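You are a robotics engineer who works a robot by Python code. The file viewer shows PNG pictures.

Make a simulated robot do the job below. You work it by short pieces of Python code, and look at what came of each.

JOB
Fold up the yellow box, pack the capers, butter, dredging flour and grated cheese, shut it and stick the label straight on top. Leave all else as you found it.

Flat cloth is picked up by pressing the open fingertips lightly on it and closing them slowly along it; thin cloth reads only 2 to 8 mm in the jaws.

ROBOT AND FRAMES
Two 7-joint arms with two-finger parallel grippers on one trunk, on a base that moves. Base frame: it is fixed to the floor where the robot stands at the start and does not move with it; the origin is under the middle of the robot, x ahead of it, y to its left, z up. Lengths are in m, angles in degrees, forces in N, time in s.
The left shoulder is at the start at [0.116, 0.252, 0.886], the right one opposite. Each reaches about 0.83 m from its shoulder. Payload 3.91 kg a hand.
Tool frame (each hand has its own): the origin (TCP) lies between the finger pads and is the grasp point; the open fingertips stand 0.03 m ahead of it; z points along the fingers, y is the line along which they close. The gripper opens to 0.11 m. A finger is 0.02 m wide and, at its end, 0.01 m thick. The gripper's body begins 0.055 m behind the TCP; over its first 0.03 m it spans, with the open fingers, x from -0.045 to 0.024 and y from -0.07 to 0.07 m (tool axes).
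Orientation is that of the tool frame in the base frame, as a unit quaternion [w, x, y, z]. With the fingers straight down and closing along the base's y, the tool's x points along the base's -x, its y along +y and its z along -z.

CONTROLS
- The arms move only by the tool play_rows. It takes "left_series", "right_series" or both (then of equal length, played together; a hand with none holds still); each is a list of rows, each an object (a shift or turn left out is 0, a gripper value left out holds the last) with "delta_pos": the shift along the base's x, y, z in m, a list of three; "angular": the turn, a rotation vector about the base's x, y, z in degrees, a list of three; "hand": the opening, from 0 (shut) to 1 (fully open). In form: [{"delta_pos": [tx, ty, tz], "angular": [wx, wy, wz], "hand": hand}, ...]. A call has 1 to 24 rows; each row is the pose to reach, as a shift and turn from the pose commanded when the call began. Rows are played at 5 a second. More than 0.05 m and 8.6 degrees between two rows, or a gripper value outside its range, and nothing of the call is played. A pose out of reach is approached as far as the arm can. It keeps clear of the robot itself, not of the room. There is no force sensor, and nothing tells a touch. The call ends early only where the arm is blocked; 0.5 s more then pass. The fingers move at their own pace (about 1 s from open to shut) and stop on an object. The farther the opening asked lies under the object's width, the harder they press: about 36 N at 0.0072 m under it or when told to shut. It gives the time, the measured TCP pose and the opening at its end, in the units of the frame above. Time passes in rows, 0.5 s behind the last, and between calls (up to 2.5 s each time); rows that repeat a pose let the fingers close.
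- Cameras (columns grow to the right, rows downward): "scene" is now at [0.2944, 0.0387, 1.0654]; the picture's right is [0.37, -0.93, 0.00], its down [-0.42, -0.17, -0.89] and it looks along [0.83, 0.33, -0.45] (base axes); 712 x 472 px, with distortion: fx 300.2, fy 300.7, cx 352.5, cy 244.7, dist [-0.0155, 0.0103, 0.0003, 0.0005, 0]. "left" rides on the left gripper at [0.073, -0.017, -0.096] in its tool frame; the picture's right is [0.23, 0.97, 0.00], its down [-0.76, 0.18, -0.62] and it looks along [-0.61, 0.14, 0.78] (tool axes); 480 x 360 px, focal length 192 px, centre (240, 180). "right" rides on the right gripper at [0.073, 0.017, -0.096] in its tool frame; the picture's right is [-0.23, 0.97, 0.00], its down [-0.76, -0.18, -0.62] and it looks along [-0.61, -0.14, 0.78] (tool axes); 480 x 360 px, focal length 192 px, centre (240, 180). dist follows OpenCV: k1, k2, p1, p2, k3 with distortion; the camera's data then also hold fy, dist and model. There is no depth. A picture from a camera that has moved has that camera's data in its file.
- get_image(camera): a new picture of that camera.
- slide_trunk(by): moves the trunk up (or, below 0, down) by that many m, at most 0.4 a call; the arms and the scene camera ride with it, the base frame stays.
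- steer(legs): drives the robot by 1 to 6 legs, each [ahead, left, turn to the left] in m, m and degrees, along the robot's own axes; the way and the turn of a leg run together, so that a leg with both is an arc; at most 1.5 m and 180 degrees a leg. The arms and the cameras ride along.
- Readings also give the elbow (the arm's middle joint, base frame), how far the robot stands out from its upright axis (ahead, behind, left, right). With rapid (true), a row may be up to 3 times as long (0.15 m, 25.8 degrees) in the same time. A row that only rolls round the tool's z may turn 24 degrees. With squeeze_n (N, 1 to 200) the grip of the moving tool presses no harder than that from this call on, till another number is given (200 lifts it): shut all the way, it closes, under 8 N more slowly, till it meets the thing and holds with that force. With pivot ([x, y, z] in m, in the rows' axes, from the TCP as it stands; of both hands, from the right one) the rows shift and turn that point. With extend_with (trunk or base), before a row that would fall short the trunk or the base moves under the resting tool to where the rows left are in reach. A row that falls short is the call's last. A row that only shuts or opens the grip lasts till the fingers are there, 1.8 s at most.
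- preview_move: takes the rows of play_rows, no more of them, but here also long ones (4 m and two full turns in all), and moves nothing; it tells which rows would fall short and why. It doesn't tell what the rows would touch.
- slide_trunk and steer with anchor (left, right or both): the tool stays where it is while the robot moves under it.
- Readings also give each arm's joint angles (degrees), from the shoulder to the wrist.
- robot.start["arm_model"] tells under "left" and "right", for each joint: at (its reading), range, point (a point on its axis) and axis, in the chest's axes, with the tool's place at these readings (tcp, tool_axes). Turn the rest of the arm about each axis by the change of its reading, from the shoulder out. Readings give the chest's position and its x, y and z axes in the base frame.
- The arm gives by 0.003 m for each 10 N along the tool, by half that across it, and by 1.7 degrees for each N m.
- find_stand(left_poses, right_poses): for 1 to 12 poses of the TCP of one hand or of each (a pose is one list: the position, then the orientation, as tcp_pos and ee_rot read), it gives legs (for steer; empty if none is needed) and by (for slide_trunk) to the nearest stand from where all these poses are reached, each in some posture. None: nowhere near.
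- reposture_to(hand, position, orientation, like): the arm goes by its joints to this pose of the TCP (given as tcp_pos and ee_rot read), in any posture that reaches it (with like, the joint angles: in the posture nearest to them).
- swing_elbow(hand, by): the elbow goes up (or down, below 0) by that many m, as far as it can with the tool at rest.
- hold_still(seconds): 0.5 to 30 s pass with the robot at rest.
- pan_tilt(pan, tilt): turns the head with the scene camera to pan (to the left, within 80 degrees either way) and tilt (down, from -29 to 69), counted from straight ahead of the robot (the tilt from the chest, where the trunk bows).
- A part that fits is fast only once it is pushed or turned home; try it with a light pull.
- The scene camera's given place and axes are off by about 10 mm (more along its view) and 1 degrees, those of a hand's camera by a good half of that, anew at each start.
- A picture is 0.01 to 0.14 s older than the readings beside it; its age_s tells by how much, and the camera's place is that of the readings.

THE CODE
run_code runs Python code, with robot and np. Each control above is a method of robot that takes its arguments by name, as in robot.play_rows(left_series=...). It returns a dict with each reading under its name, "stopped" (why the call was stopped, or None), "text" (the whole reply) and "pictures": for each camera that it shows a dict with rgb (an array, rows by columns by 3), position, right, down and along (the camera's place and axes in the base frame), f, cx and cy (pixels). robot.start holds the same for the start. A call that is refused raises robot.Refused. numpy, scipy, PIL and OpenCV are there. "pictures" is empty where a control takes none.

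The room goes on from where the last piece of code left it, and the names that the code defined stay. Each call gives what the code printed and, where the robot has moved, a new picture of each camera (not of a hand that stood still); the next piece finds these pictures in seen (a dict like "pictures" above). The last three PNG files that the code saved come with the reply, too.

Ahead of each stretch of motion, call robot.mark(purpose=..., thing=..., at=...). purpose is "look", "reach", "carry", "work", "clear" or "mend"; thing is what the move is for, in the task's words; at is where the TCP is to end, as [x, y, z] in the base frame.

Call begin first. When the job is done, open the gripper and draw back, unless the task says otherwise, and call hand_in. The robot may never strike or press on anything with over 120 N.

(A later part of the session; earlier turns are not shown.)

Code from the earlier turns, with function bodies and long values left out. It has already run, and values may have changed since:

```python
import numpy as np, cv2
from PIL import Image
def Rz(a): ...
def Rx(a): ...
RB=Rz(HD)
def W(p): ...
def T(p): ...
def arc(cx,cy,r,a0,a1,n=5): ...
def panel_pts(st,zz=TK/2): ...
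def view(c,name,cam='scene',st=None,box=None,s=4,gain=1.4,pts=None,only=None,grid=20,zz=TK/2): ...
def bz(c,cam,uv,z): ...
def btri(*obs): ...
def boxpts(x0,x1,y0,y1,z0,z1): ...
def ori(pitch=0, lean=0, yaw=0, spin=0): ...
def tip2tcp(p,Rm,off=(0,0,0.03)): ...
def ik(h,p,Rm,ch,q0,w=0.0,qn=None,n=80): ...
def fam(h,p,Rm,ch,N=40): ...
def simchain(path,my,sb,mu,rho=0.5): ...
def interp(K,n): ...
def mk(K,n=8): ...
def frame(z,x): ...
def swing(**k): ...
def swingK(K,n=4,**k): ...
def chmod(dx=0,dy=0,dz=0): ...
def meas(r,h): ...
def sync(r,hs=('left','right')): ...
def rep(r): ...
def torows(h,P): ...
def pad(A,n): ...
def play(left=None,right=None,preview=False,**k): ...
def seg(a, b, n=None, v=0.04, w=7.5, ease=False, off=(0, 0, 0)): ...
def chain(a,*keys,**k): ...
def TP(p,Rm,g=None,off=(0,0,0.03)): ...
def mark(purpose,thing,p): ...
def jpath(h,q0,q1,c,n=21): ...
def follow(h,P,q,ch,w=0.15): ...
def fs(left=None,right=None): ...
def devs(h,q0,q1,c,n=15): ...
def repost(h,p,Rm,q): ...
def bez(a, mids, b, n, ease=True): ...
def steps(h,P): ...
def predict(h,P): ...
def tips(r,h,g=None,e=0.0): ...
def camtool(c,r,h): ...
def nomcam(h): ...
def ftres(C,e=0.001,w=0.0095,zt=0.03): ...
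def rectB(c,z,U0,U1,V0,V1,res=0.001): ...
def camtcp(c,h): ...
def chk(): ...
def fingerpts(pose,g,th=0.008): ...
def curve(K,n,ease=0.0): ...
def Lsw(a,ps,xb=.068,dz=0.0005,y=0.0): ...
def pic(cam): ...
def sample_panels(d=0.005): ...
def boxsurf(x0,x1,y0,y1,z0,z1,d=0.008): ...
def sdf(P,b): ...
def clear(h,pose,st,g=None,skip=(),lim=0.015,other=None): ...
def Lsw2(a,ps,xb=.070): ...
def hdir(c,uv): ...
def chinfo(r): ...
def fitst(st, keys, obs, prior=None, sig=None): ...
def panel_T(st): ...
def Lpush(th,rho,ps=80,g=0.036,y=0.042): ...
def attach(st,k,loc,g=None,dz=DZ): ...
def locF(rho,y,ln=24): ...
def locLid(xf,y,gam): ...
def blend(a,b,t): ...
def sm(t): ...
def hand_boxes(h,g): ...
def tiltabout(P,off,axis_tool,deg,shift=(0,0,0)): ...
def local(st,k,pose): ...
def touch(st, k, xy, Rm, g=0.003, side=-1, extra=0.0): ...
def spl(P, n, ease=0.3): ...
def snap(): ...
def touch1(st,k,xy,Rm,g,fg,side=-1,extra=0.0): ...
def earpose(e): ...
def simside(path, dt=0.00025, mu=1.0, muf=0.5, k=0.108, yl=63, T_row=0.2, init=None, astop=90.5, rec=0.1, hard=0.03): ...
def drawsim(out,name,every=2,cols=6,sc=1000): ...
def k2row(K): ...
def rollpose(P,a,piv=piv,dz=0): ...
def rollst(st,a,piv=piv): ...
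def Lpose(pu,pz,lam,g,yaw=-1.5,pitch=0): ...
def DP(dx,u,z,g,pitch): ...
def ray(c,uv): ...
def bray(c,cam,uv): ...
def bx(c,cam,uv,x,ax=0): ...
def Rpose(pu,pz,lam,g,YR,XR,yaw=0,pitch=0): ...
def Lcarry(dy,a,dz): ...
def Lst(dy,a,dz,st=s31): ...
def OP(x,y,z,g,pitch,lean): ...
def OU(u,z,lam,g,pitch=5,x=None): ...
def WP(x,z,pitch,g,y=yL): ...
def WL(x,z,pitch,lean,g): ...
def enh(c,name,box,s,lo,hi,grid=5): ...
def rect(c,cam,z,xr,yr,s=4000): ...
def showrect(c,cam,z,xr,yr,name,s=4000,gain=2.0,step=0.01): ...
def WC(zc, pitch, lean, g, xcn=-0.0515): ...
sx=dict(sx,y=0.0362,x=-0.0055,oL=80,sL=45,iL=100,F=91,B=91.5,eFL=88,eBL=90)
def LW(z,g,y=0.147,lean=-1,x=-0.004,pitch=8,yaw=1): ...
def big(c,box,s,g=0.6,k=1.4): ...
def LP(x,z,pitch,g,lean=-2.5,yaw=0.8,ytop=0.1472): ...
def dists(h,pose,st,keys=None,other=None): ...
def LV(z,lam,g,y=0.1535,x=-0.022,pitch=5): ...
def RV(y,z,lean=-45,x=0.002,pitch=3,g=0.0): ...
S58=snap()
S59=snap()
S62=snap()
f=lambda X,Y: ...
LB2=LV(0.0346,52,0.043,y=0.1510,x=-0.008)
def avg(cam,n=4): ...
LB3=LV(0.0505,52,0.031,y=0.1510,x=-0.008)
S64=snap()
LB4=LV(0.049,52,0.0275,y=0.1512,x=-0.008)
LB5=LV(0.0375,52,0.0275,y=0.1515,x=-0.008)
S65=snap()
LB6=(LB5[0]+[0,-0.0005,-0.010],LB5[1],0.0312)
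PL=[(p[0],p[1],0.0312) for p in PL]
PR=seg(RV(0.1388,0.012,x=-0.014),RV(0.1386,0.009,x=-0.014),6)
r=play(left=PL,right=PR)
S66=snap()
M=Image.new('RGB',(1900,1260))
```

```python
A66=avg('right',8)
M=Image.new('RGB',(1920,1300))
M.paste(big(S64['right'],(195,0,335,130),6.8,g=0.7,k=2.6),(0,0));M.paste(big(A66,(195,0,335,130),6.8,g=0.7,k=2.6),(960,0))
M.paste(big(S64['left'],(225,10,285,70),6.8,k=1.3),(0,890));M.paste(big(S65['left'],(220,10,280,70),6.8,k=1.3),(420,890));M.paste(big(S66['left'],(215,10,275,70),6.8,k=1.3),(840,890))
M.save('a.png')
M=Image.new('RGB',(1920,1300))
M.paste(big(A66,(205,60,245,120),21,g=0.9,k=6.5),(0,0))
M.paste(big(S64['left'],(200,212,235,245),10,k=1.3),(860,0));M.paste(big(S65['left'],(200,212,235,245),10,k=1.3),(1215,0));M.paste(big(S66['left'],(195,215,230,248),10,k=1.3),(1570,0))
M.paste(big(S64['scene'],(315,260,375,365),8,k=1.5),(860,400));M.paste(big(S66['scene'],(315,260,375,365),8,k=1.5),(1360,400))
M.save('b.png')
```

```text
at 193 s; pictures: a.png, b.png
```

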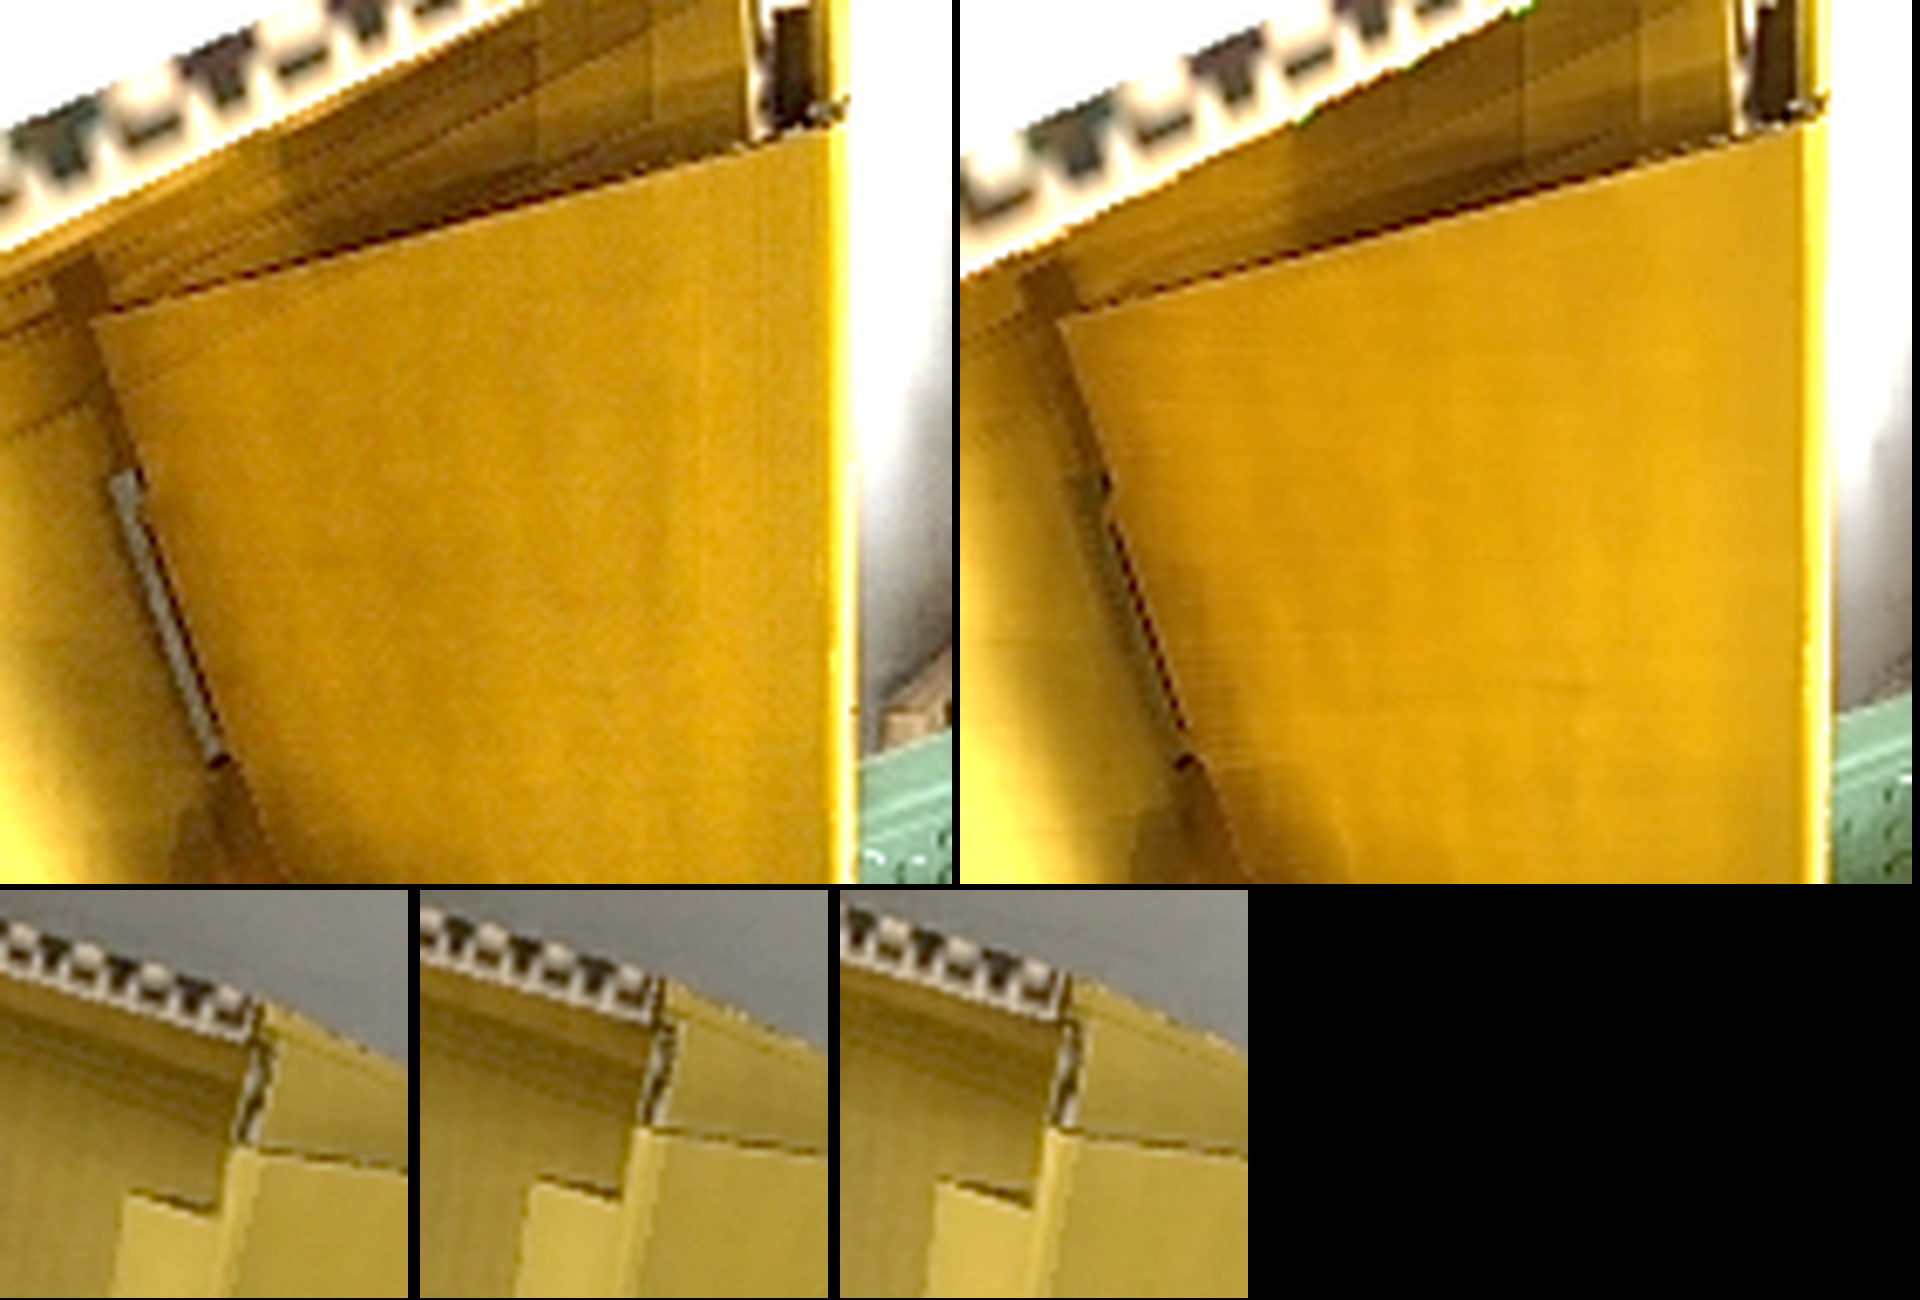

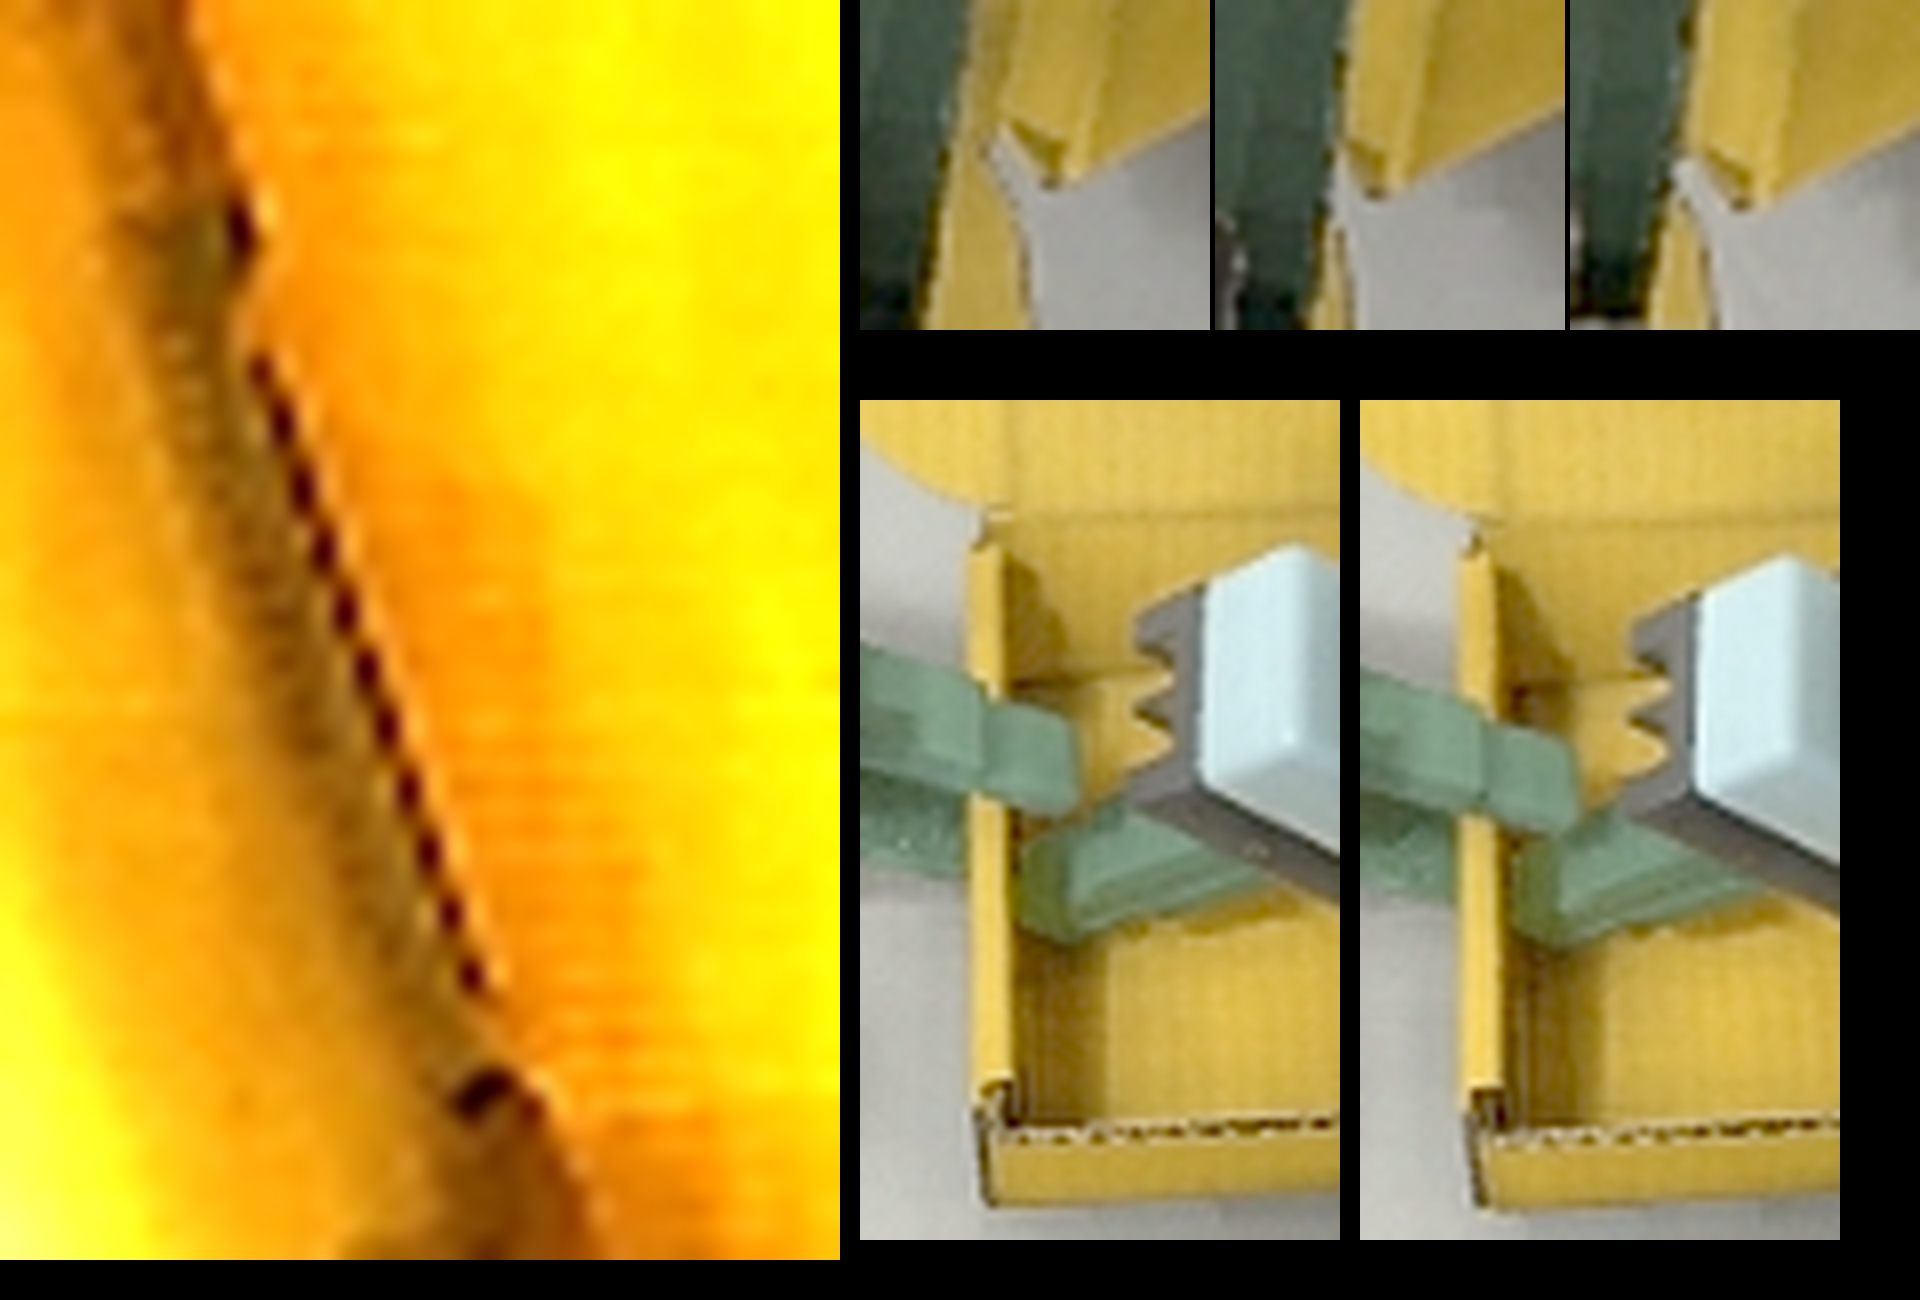

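```python
PR=seg(RV(0.1386,0.009,x=-0.014),RV(0.1360,0.0095,x=-0.014),3)
r=play(right=PR)
S67=snap()
def tabview(S,name='a.png'):
    M=Image.new('RGB',(1900,1260));M.paste(big(avg('right'),(195,0,335,130),6.4,g=0.7,k=2.6),(0,0));M.paste(big(S['left'],(150,0,335,250),5,k=1.3),(920,0));M.save(name)
tabview(S67)
```

```text
t 193.6 stopped None
  left tcp [-0.0123  0.1682  0.0649] tip [-0.0092  0.1449  0.0462] err mm [-1.5  2.1  8.2] deg [ 0.7 -0.1  0.3] gap 0.0341 
     q [56.5, 38.9, -60.6, 104.2, 82.5, -48.5, 43.9] elbow [-0.23  0.55  0.19]
  right tcp [-0.0133  0.1165  0.0313] tip [-0.0122  0.1378  0.0101] err mm [1.9 1.7 0.6] deg [ 0.1  0.5 -0.2] gap 0.0002 
     q [80.0, 31.3, -94.4, 98.2, -100.2, 32.2, -117.1] elbow [-0.13 -0.29  0.26]
at 194 s; pictures: scene, a.png
```

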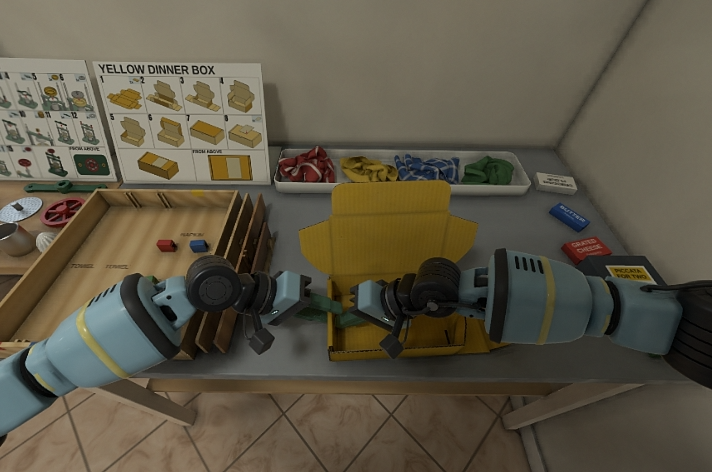

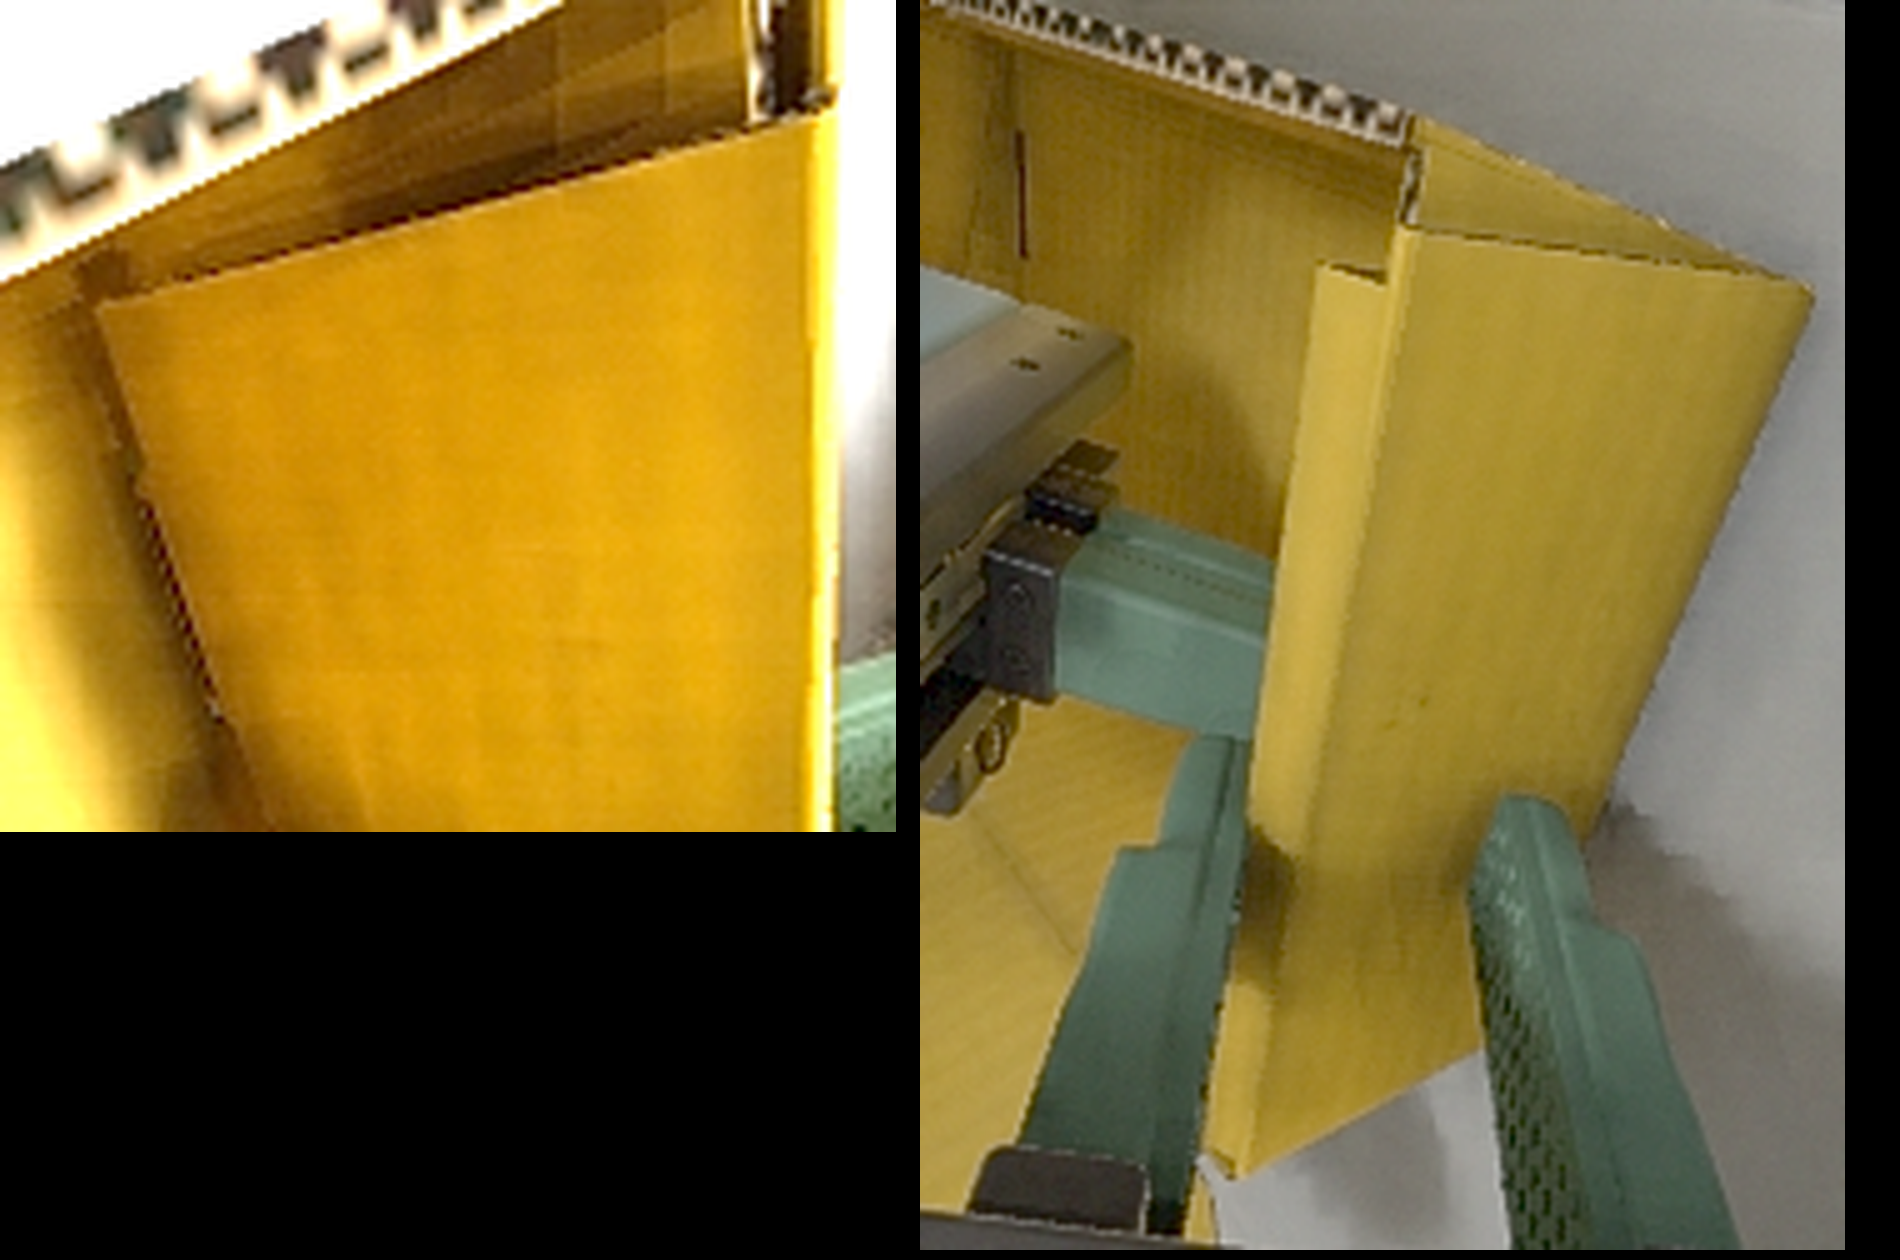

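```python
def stripang(c,uo,ui,uf,yaw,L=0.0066):
    # uo: notch corner where the strip leaves the outer wall, ui: inner silhouette corner; both at the strip's front end
    o=bz(c,'left',uo,0.0690);C,d=bray(c,'left',ui);Rm=Rz(-yaw)
    o2=Rm@o;C2=Rm@C;d2=Rm@d;n=np.array([-d2[2],d2[1]]);n/=np.linalg.norm(n)
    _,do=bray(c,'left',uo);do=Rm@do
    w=abs((o2[1:]-C2[1:])@n);el=np.degrees(np.arctan2(-d2[2],-d2[1]))
    return o.round(4),round(w*1000,2),round(el,1)
print('S58',stripang(S58['left'],(252.5,111),(239,109),None,1.8))
print('S59',stripang(S59['left'],(238.6,114.5),(223.8,111.2),None,1.8))
print('S62',stripang(S62['left'],(239.5,105.5),(227.2,101.3),None,5.6))
print('S64',stripang(S64['left'],(225+220/6.8-.5,10+(1217-890)/6.8-.5),(225+124/6.8-.5,10+(1195-890)/6.8-.5),None,2.5))
print('S65',stripang(S65['left'],(220+205/6.8-.5,10+(1200-890)/6.8-.5),(220+112/6.8-.5,10+(1183-890)/6.8-.5),None,2.5))
print('S66',stripang(S66['left'],(215+193/6.8-.5,10+(1208-890)/6.8-.5),(215+95/6.8-.5,10+(1183-890)/6.8-.5),None,2.5))
c=S67['left'];f=lambda X,Y:(150+(X-920)/5-.5,Y/5-.5)
print('outer top F',bz(c,'left',f(1405,230),0.068),'outer top B',bz(c,'left',f(1238,1176),0.068),'foot F',bz(c,'left',f(1808,290),0.002),'front top',bz(c,'left',f(1420,120),0.067))
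A=avg('right',8);f=lambda X,Y:(195+X/6.4-.5,Y/6.4-.5)
print('slot',bz(A,'right',f(112,452),0.0038),bz(A,'right',f(212,722),0.0038))
for x in (-0.072,-0.074,-0.076):
    print(x,'bottom corner',bx(A,'right',f(100,306),x+0.003),'top corner',bx(A,'right',f(836,108),x))
print(bray(A,'right',f(836,108)))
big(A,(205,60,245,120),21,g=0.9,k=6.5).save('a.png')
```

```text
S58 (array([-0.0748,  0.1559,  0.069 ]), np.float64(6.22), np.float64(47.1))
S59 (array([-0.0752,  0.1538,  0.069 ]), np.float64(6.63), np.float64(43.0))
S62 (array([-0.0745,  0.1429,  0.069 ]), np.float64(6.24), np.float64(38.5))
S64 (array([-0.0797,  0.1426,  0.069 ]), np.float64(6.65), np.float64(41.5))
S65 (array([-0.082 ,  0.1453,  0.069 ]), np.float64(5.97), np.float64(38.6))
S66 (array([-0.0802,  0.1467,  0.069 ]), np.float64(6.05), np.float64(37.0))
outer top F [-0.0841  0.1466  0.068 ] outer top B [0.0528 0.1569 0.068 ] foot F [-0.0833  0.1454  0.002 ] front top [-0.0909  0.1444  0.067 ]
slot [-0.0635  0.1384  0.0038] [-0.0354  0.1412  0.0038]
-0.072 bottom corner [-0.069   0.1803 -0.0485] top corner [-0.072   0.2041  0.0405]
-0.074 bottom corner [-0.071   0.1662 -0.0295] top corner [-0.074   0.1835  0.0509]
-0.076 bottom corner [-0.073   0.1521 -0.0104] top corner [-0.076   0.163   0.0613]
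(array([-0.0859,  0.061 ,  0.1129]), array([ 0.0865,  0.8888, -0.45  ]))
at 194 s; pictures: a.png
```

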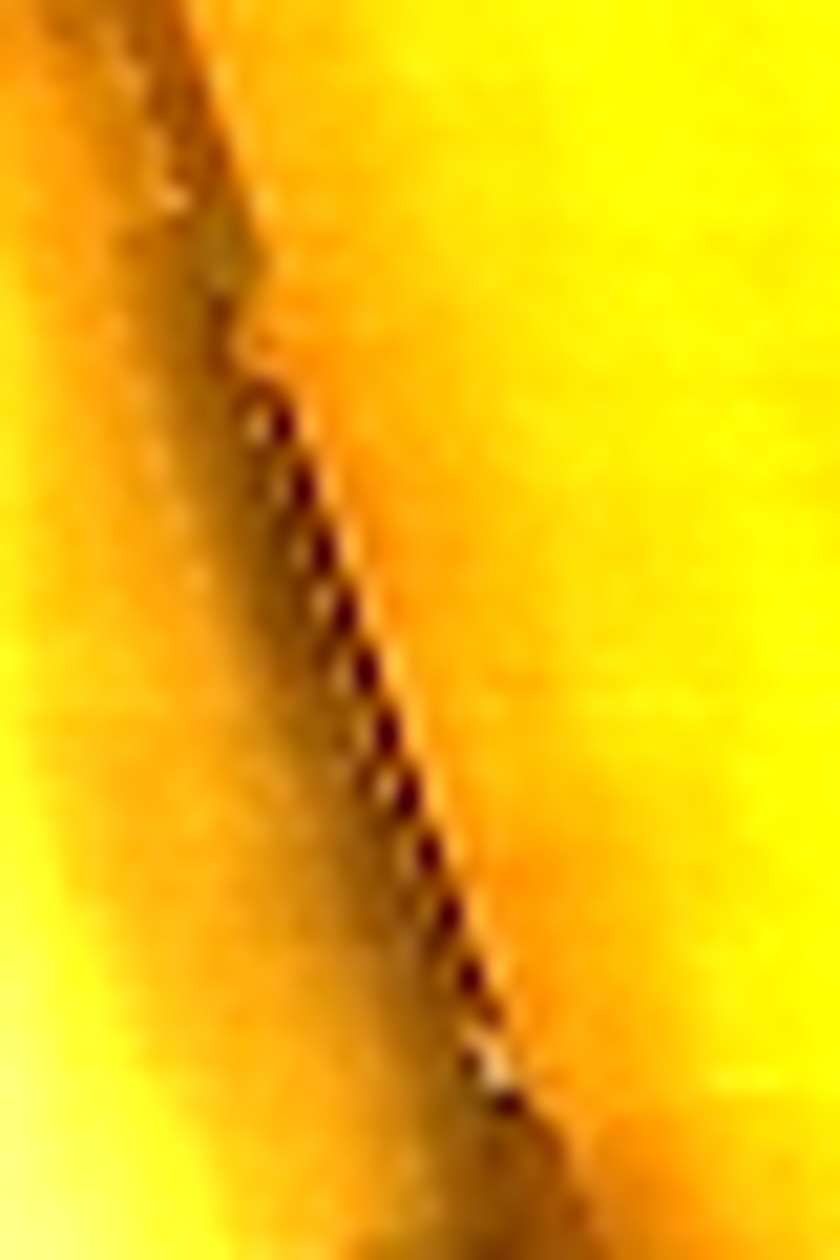

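```python
for n,c in (('S64',S64['right']),('S65',S65['right']),('A66',A66),('A',A)):
    print(n,T(c['position']).round(4),(RB.T@np.array(c['along'])).round(4))
r=robot.get_image(camera='right');print(r['text'])
M=Image.new('RGB',(1920,1000))
M.paste(big(A66,(200,35,260,160),8,g=0.8,k=5),(0,0));M.paste(big(A,(200,35,260,160),8,g=0.8,k=5),(480,0))
M.paste(big(A66,(280,0,340,125),8,g=0.8,k=2),(960,0));M.paste(big(A,(280,0,340,125),8,g=0.8,k=2),(1440,0))
M.save('a.png')
```

```text
S64 [-0.0871  0.0619  0.1144] [ 0.6387  0.4333 -0.6358]
S65 [-0.0892  0.0615  0.1114] [ 0.6366  0.4308 -0.6396]
A66 [-0.0902  0.0621  0.1112] [ 0.6379  0.4347 -0.6357]
A [-0.0897  0.0603  0.1102] [ 0.6386  0.4353 -0.6346]
taken
at 194 s; pictures: a.png
```

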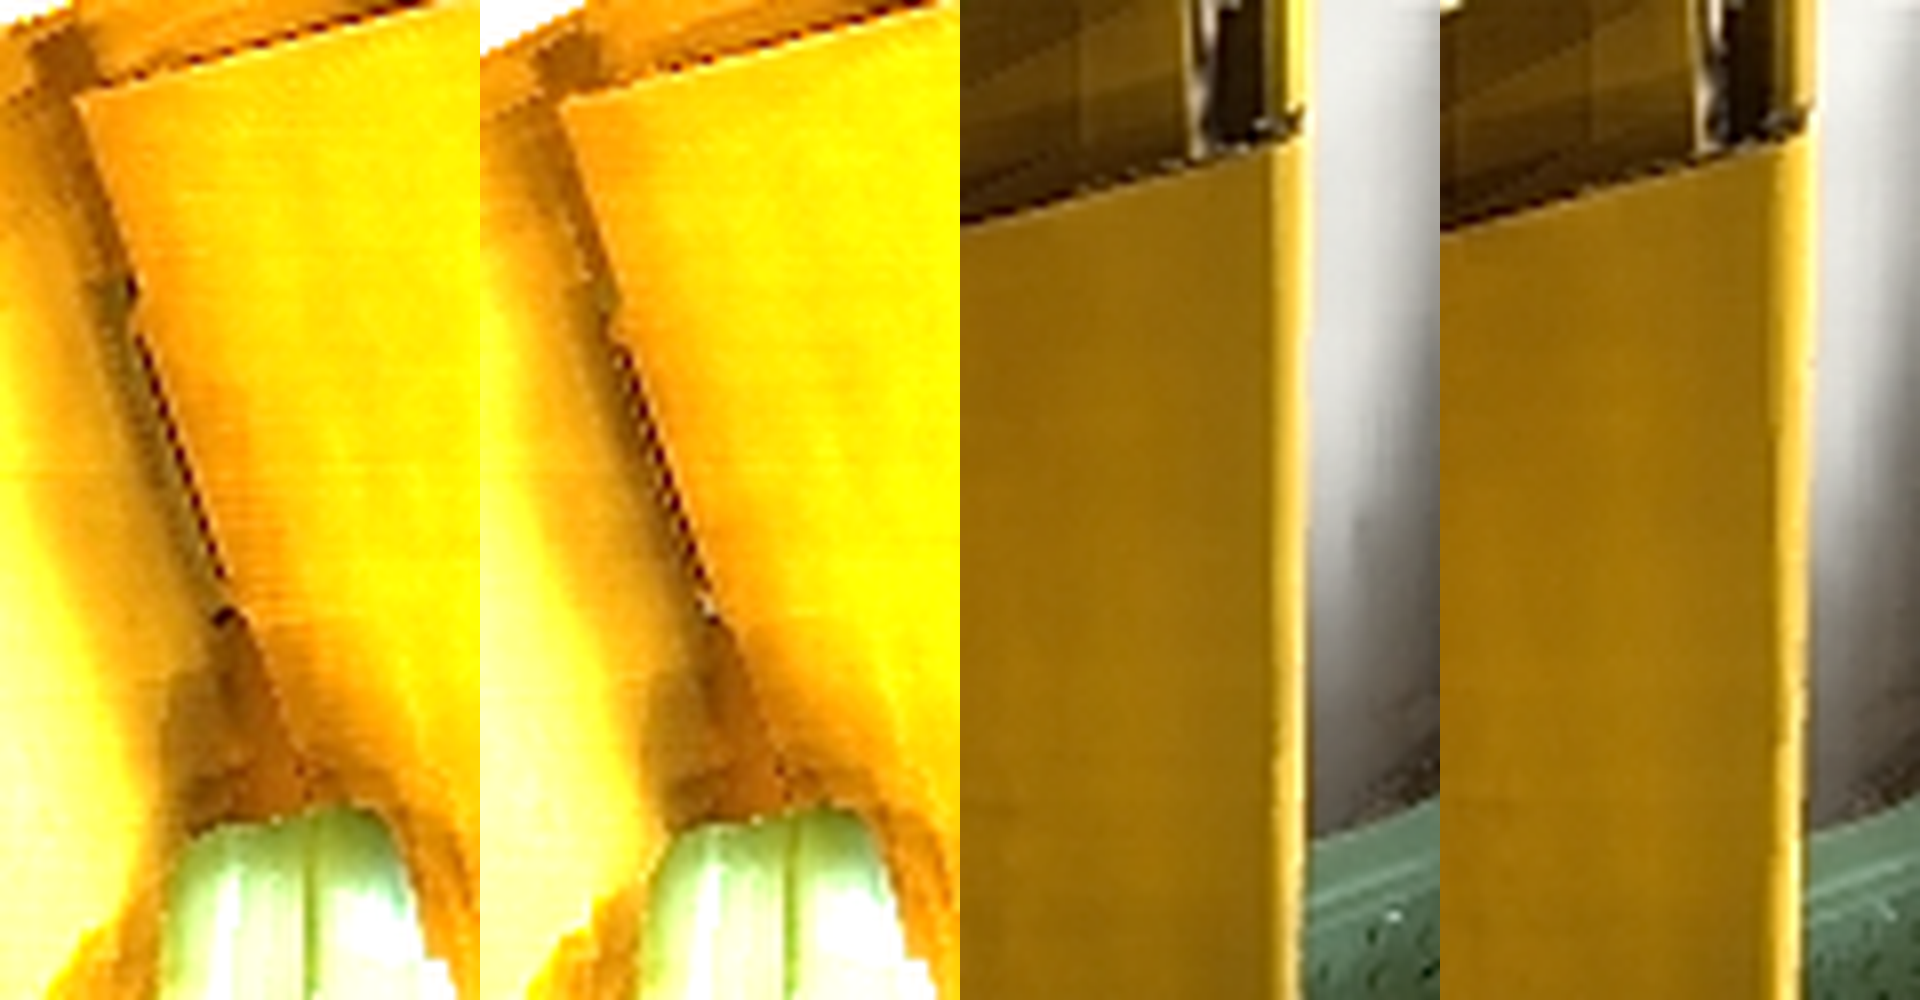

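```python
def LE(zc,pitch,lean,g,xcn=-0.060,yc=0.146,yaw=1.0):
    # left pinch by the rail's edge (tool 0.022,0,-0.055); leans about the wall's top
    Rm=ori(pitch,0,0,0);p=np.array([xcn,0,zc])-Rm@[0.022,0,-0.055];pv=np.array([0,0,0.069]);Rl=Rx(-lean)
    p=pv+Rl@(p-pv);Rm=Rl@Rm;c=np.array([-0.015,0,0]);Ry_=Rz(yaw)
    return (c+Ry_@(p-c)+[0,yc,0],Ry_@Rm,g)
sv=dict(sx,x=-0.0066,y=0.0345,yaw=4.4,oL=90,sL=58,iL=120,F=84,B=84,eFR=75,eBR=75)
LH=LE(0.083,40,-1,0.0075)
print(LH[0]+LH[1]@[0,0,.03])
a=(LB6[0],LB6[1],0.0312)
K=[LV(0.040,52,0.036,y=0.1535,x=-0.008),LV(0.035,46,0.038,y=0.153,x=-0.008),LV(0.033,33,0.032,y=0.152,x=-0.006,pitch=12),LV(0.032,18,0.023,y=0.1515,x=-0.001,pitch=22),LV(0.033,6,0.015,y=0.151,x=0.006,pitch=33),LH]
PL=seg(a,K[0],2)+[K[0]]+spl(K,12,ease=0.3)
b=RV(0.1360,0.0095,x=-0.014)
KR=[b,RV(0.128,0.017,x=-0.014),RV(0.112,0.034,x=-0.013),RV(0.07,0.065,-42,x=-0.012),RV(0.0,0.092,-24,x=-0.011,pitch=10,g=0.02),TP([-0.011,-0.085,0.088],ori(20,0,1,0),0.05)]
PR=[b]+spl(KR,14,ease=0.6)
print(len(PL),len(PR),steps('left',PL),steps('right',PR));predict('left',PL);predict('right',PR)
for i,(l,p) in enumerate(zip(PL,PR)): print(i,'L',clear('left',l,sv,lim=0.006,skip=('eFL','eBL')),'| R',clear('right',p,sv,other=l,lim=0.006,skip=('eFL','eBL')))
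```

```text
[0.0115 0.1471 0.032 ]
15 15 (np.float64(0.008), np.float64(6.3)) (np.float64(0.022), np.float64(6.9))
left err 0.0 margin [101.  44.  61.  30.  81.  22.  86.] step 9.0 end [ 68.  21. -86. 113.  11. -93.  85.] elbow end [-0.17  0.45  0.2 ] y range 0.45 0.54
right err 0.0 margin [75. 54. 50. 16. 36. 36. 53.] step 6.0 end [  95.   50.  -97.  128. -128.   79.  -96.] elbow end [-0.16 -0.38  0.35] y range -0.38 -0.29
0 L oL:f+tip:0 sL:f-tip:-4 iL:f-tip:-4 | R base:f-tip:-0 oL:f+tip:6 iL:f+tip:-3 OTHER:f+:17 table:f-tip:2
1 L oL:f+tip:2 sL:f-tip:3 iL:f-tip:3 | R base:f-tip:6 iL:f+tip:2 OTHER:f+:23
2 L oL:f+tip:2 sL:f-tip:3 iL:f-tip:3 | R OTHER:f+:22
3 L oL:f+tip:1 sL:f-tip:4 iL:f-tip:3 | R OTHER:f+:17
4 L oL:f+tip:0 sL:f-:4 iL:f-tip:3 | R OTHER:f+tip:18
5 L oL:f+tip:-0 sL:f-:3 iL:f-:2 | R OTHER:f+tip:28
6 L oL:f+tip:-1 sL:f-:2 iL:f-:1 | R 
7 L oL:f+tip:-1 sL:f-:2 iL:f-:1 | R 
8 L oL:f+tip:-1 sL:f-:2 iL:f-:1 | R 
9 L oL:f+tip:-1 sL:f-:2 iL:f-:0 | R 
10 L oL:f+tip:-2 sL:f-:2 iL:f-:1 | R 
11 L oL:f+tip:-2 sL:f-:3 iL:f-:1 | R 
12 L oL:f+tip:-2 sL:f-:2 iL:f-:0 | R 
13 L oL:f+tip:-3 sL:f+:-0 iL:f-:-1 | R 
14 L oL:f+tip:-3 sL:f+:-2 iL:f-:-2 | R
at 194 s; pictures: none, as the robot has not moved
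```

```python
mark('mend','right ears of the yellow box',PR[-1][0])
r=play(left=PL,right=PR)
S68=snap()
s8=dict(sv,x=-0.013,yaw=1.2)
view(S68['right'],'a.png','right',s8,(60,0,460,240),3.6,only=('F','B','eFR','eBR','base'))
view(S68['left'],'b.png','left',s8,(100,0,400,300),3.6,only=('F','oL','sL'))
view(S68['scene'],'c.png','scene',s8,(290,165,560,375),4)
```

```text
t 197.8 stopped None
  left tcp [-0.0108  0.1458  0.0574] tip [0.0086 0.1468 0.0345] err mm [-3.  -0.5  2.4] deg [-0.1 -0.2  0.7] gap 0.009 
     q [68.9, 20.6, -86.7, 113.2, 10.8, -93.8, 86.9] elbow [-0.16  0.45  0.2 ]
  right tcp [-0.019  -0.0833  0.1176] tip [-0.0088 -0.0832  0.0894] err mm [2.3 1.8 1.4] deg [ 0.1  0.2 -0.2] gap 0.05 
     q [101.6, 48.9, -103.4, 127.6, -125.9, 76.0, -93.5] elbow [-0.15 -0.38  0.37]
at 198 s; pictures: scene, right, left, a.png, b.png, c.png
```

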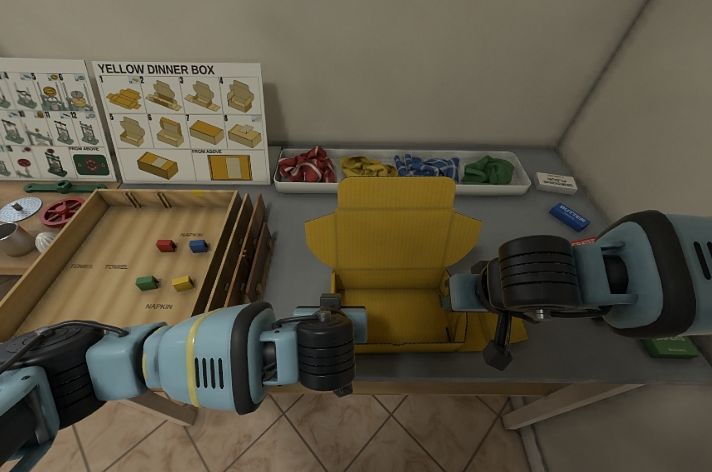

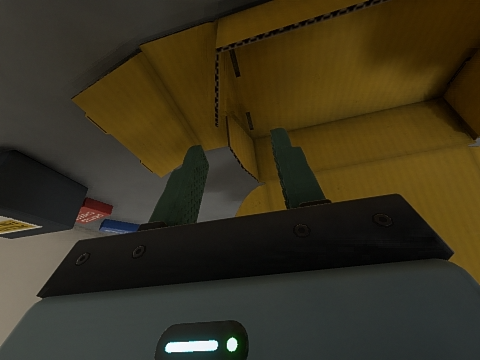

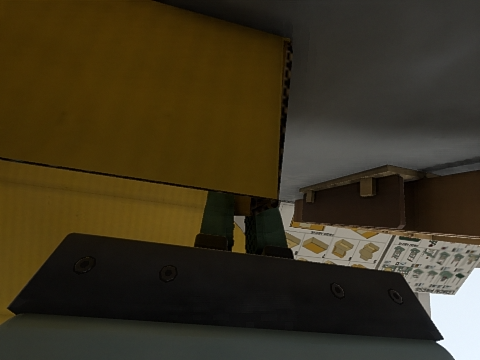

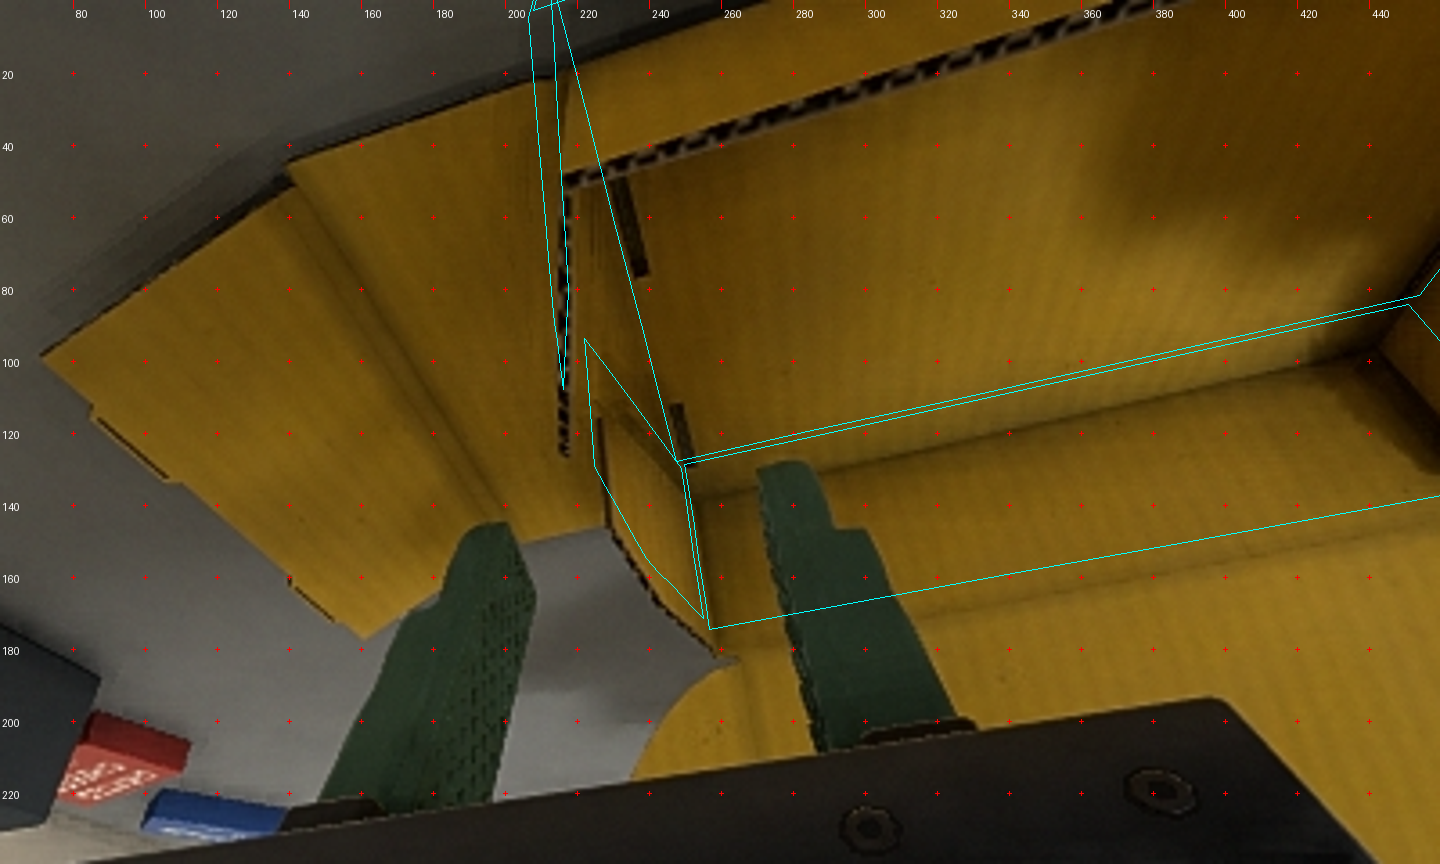

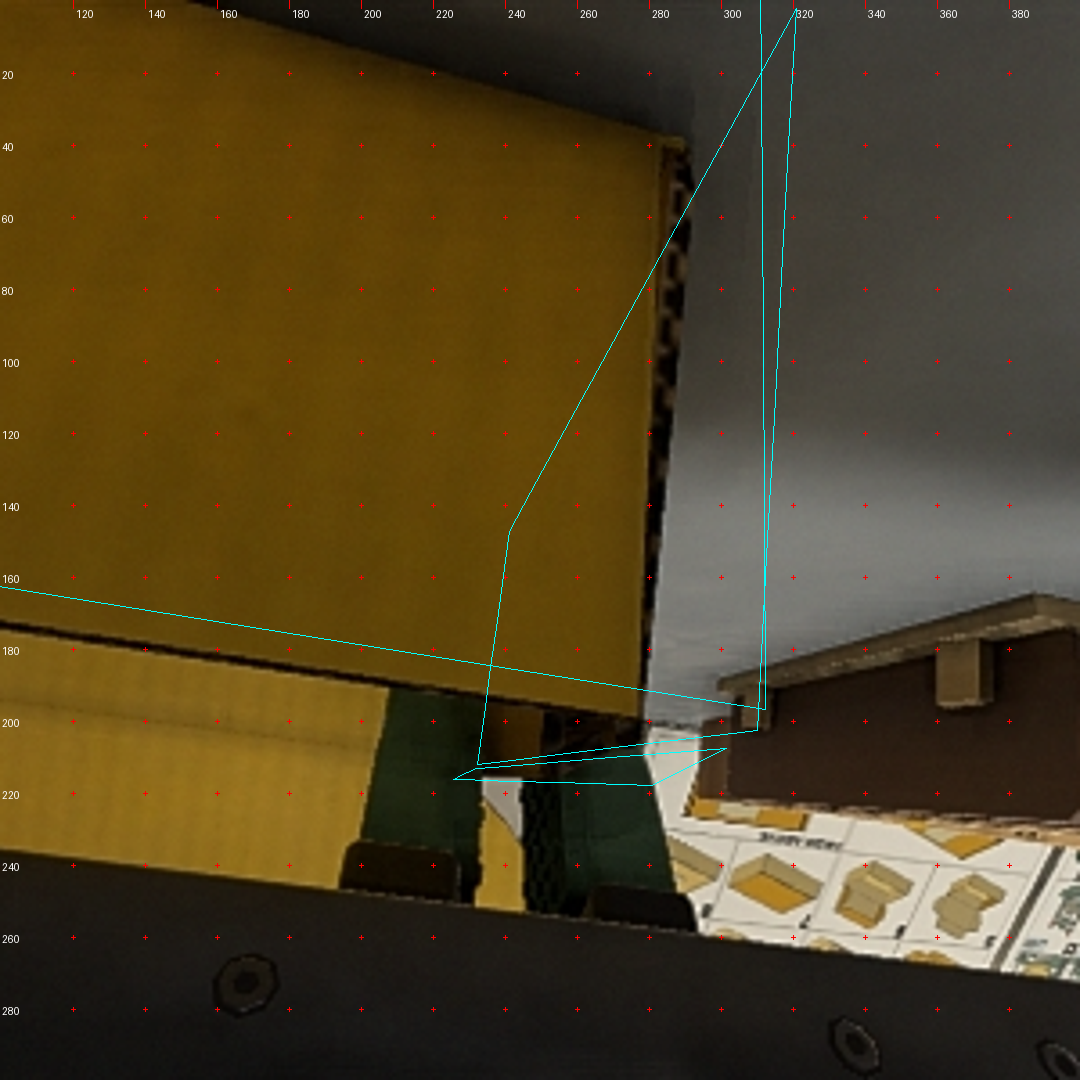

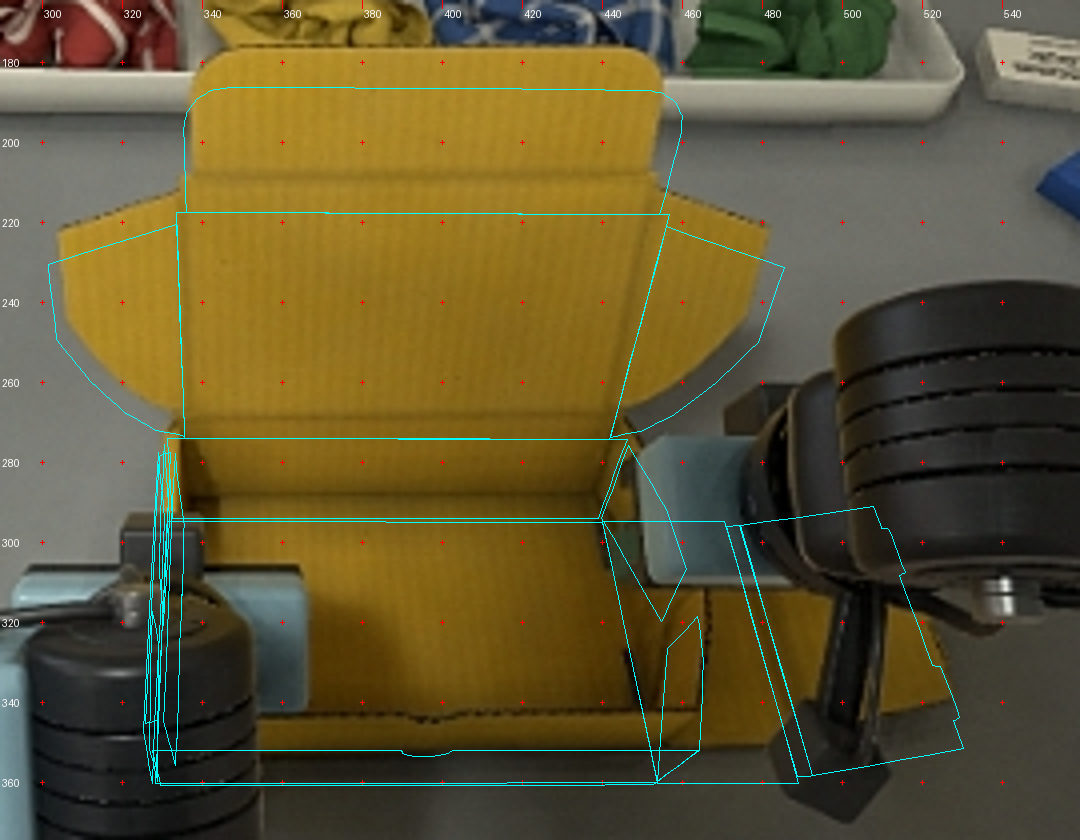

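```python
c=S68['right'];f=lambda X,Y:(60+X/3.6-.5,Y/3.6-.5)
cs=S68['scene'];fs_=lambda X,Y:(290+X/4-.5,165+Y/4-.5)
obs=[(c,'right','base',(-0.022,-0.1098),f(641,275)),(c,'right','base',(0.022,-0.1098),f(676,405)),(c,'right','base',(0.05,-0.1098),f(692,467)),
(c,'right','F',(-0.1335,-0.1124,0),f(567,180)),(c,'right','oR',(-0.068,-0.18),f(288,163)),
(c,'right','B',(0.1335,-0.1124),f(718,657)),(c,'right','eBR',(0.115,-0.176,0),f(610,532)),(c,'right','eBR',(0.0695,-0.176,0),f(600,417)),(c,'right','eFR',(-0.115,-0.176,0),f(565,456)),
(c,'right','base',(0.0666,0.107),f(1378,347))]
s8=fitst(dict(s8,x=0.004),['x','y','yaw','F','B','eFR','eBR'],obs)
view(S68['right'],'a.png','right',s8,(60,0,460,240),3.6,only=('F','B','eFR','eBR','base'))
TT=panel_T(s8)
for k,sg in (('eFR',-1),('eBR',1)):
    print(k,[(TT[k][0]@np.array([sg*a,-0.176,0])+TT[k][1]).round(4) for a in (0.0695,0.115)])
c=S68['left'];print(bz(c,'left',(289,38),0.002),bz(c,'left',(277,198),0.068))
```

```text
{'x': 0.0039, 'y': 0.0341, 'yaw': 2.7, 'F': 85.0, 'B': 81.7, 'eFR': 71.2, 'eBR': 74.0} [0.3, -1.7, 0.3, -1.5, 0.6, -1.3, -1.0, 0.3, 2.7, 0.7, 1.5, 1.5, -0.1, 1.0, -0.8, -2.5, -0.0, 0.6, -3.6, -2.1]
eFR [array([ 0.0018, -0.1017,  0.0099]), array([-0.0022, -0.1019,  0.0552])]
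eBR [array([ 0.0183, -0.098 ,  0.0135]), array([ 0.0248, -0.0977,  0.0585])]
[-0.0683  0.1457  0.002 ] [-0.0837  0.1405  0.068 ]
at 198 s; pictures: a.png
```

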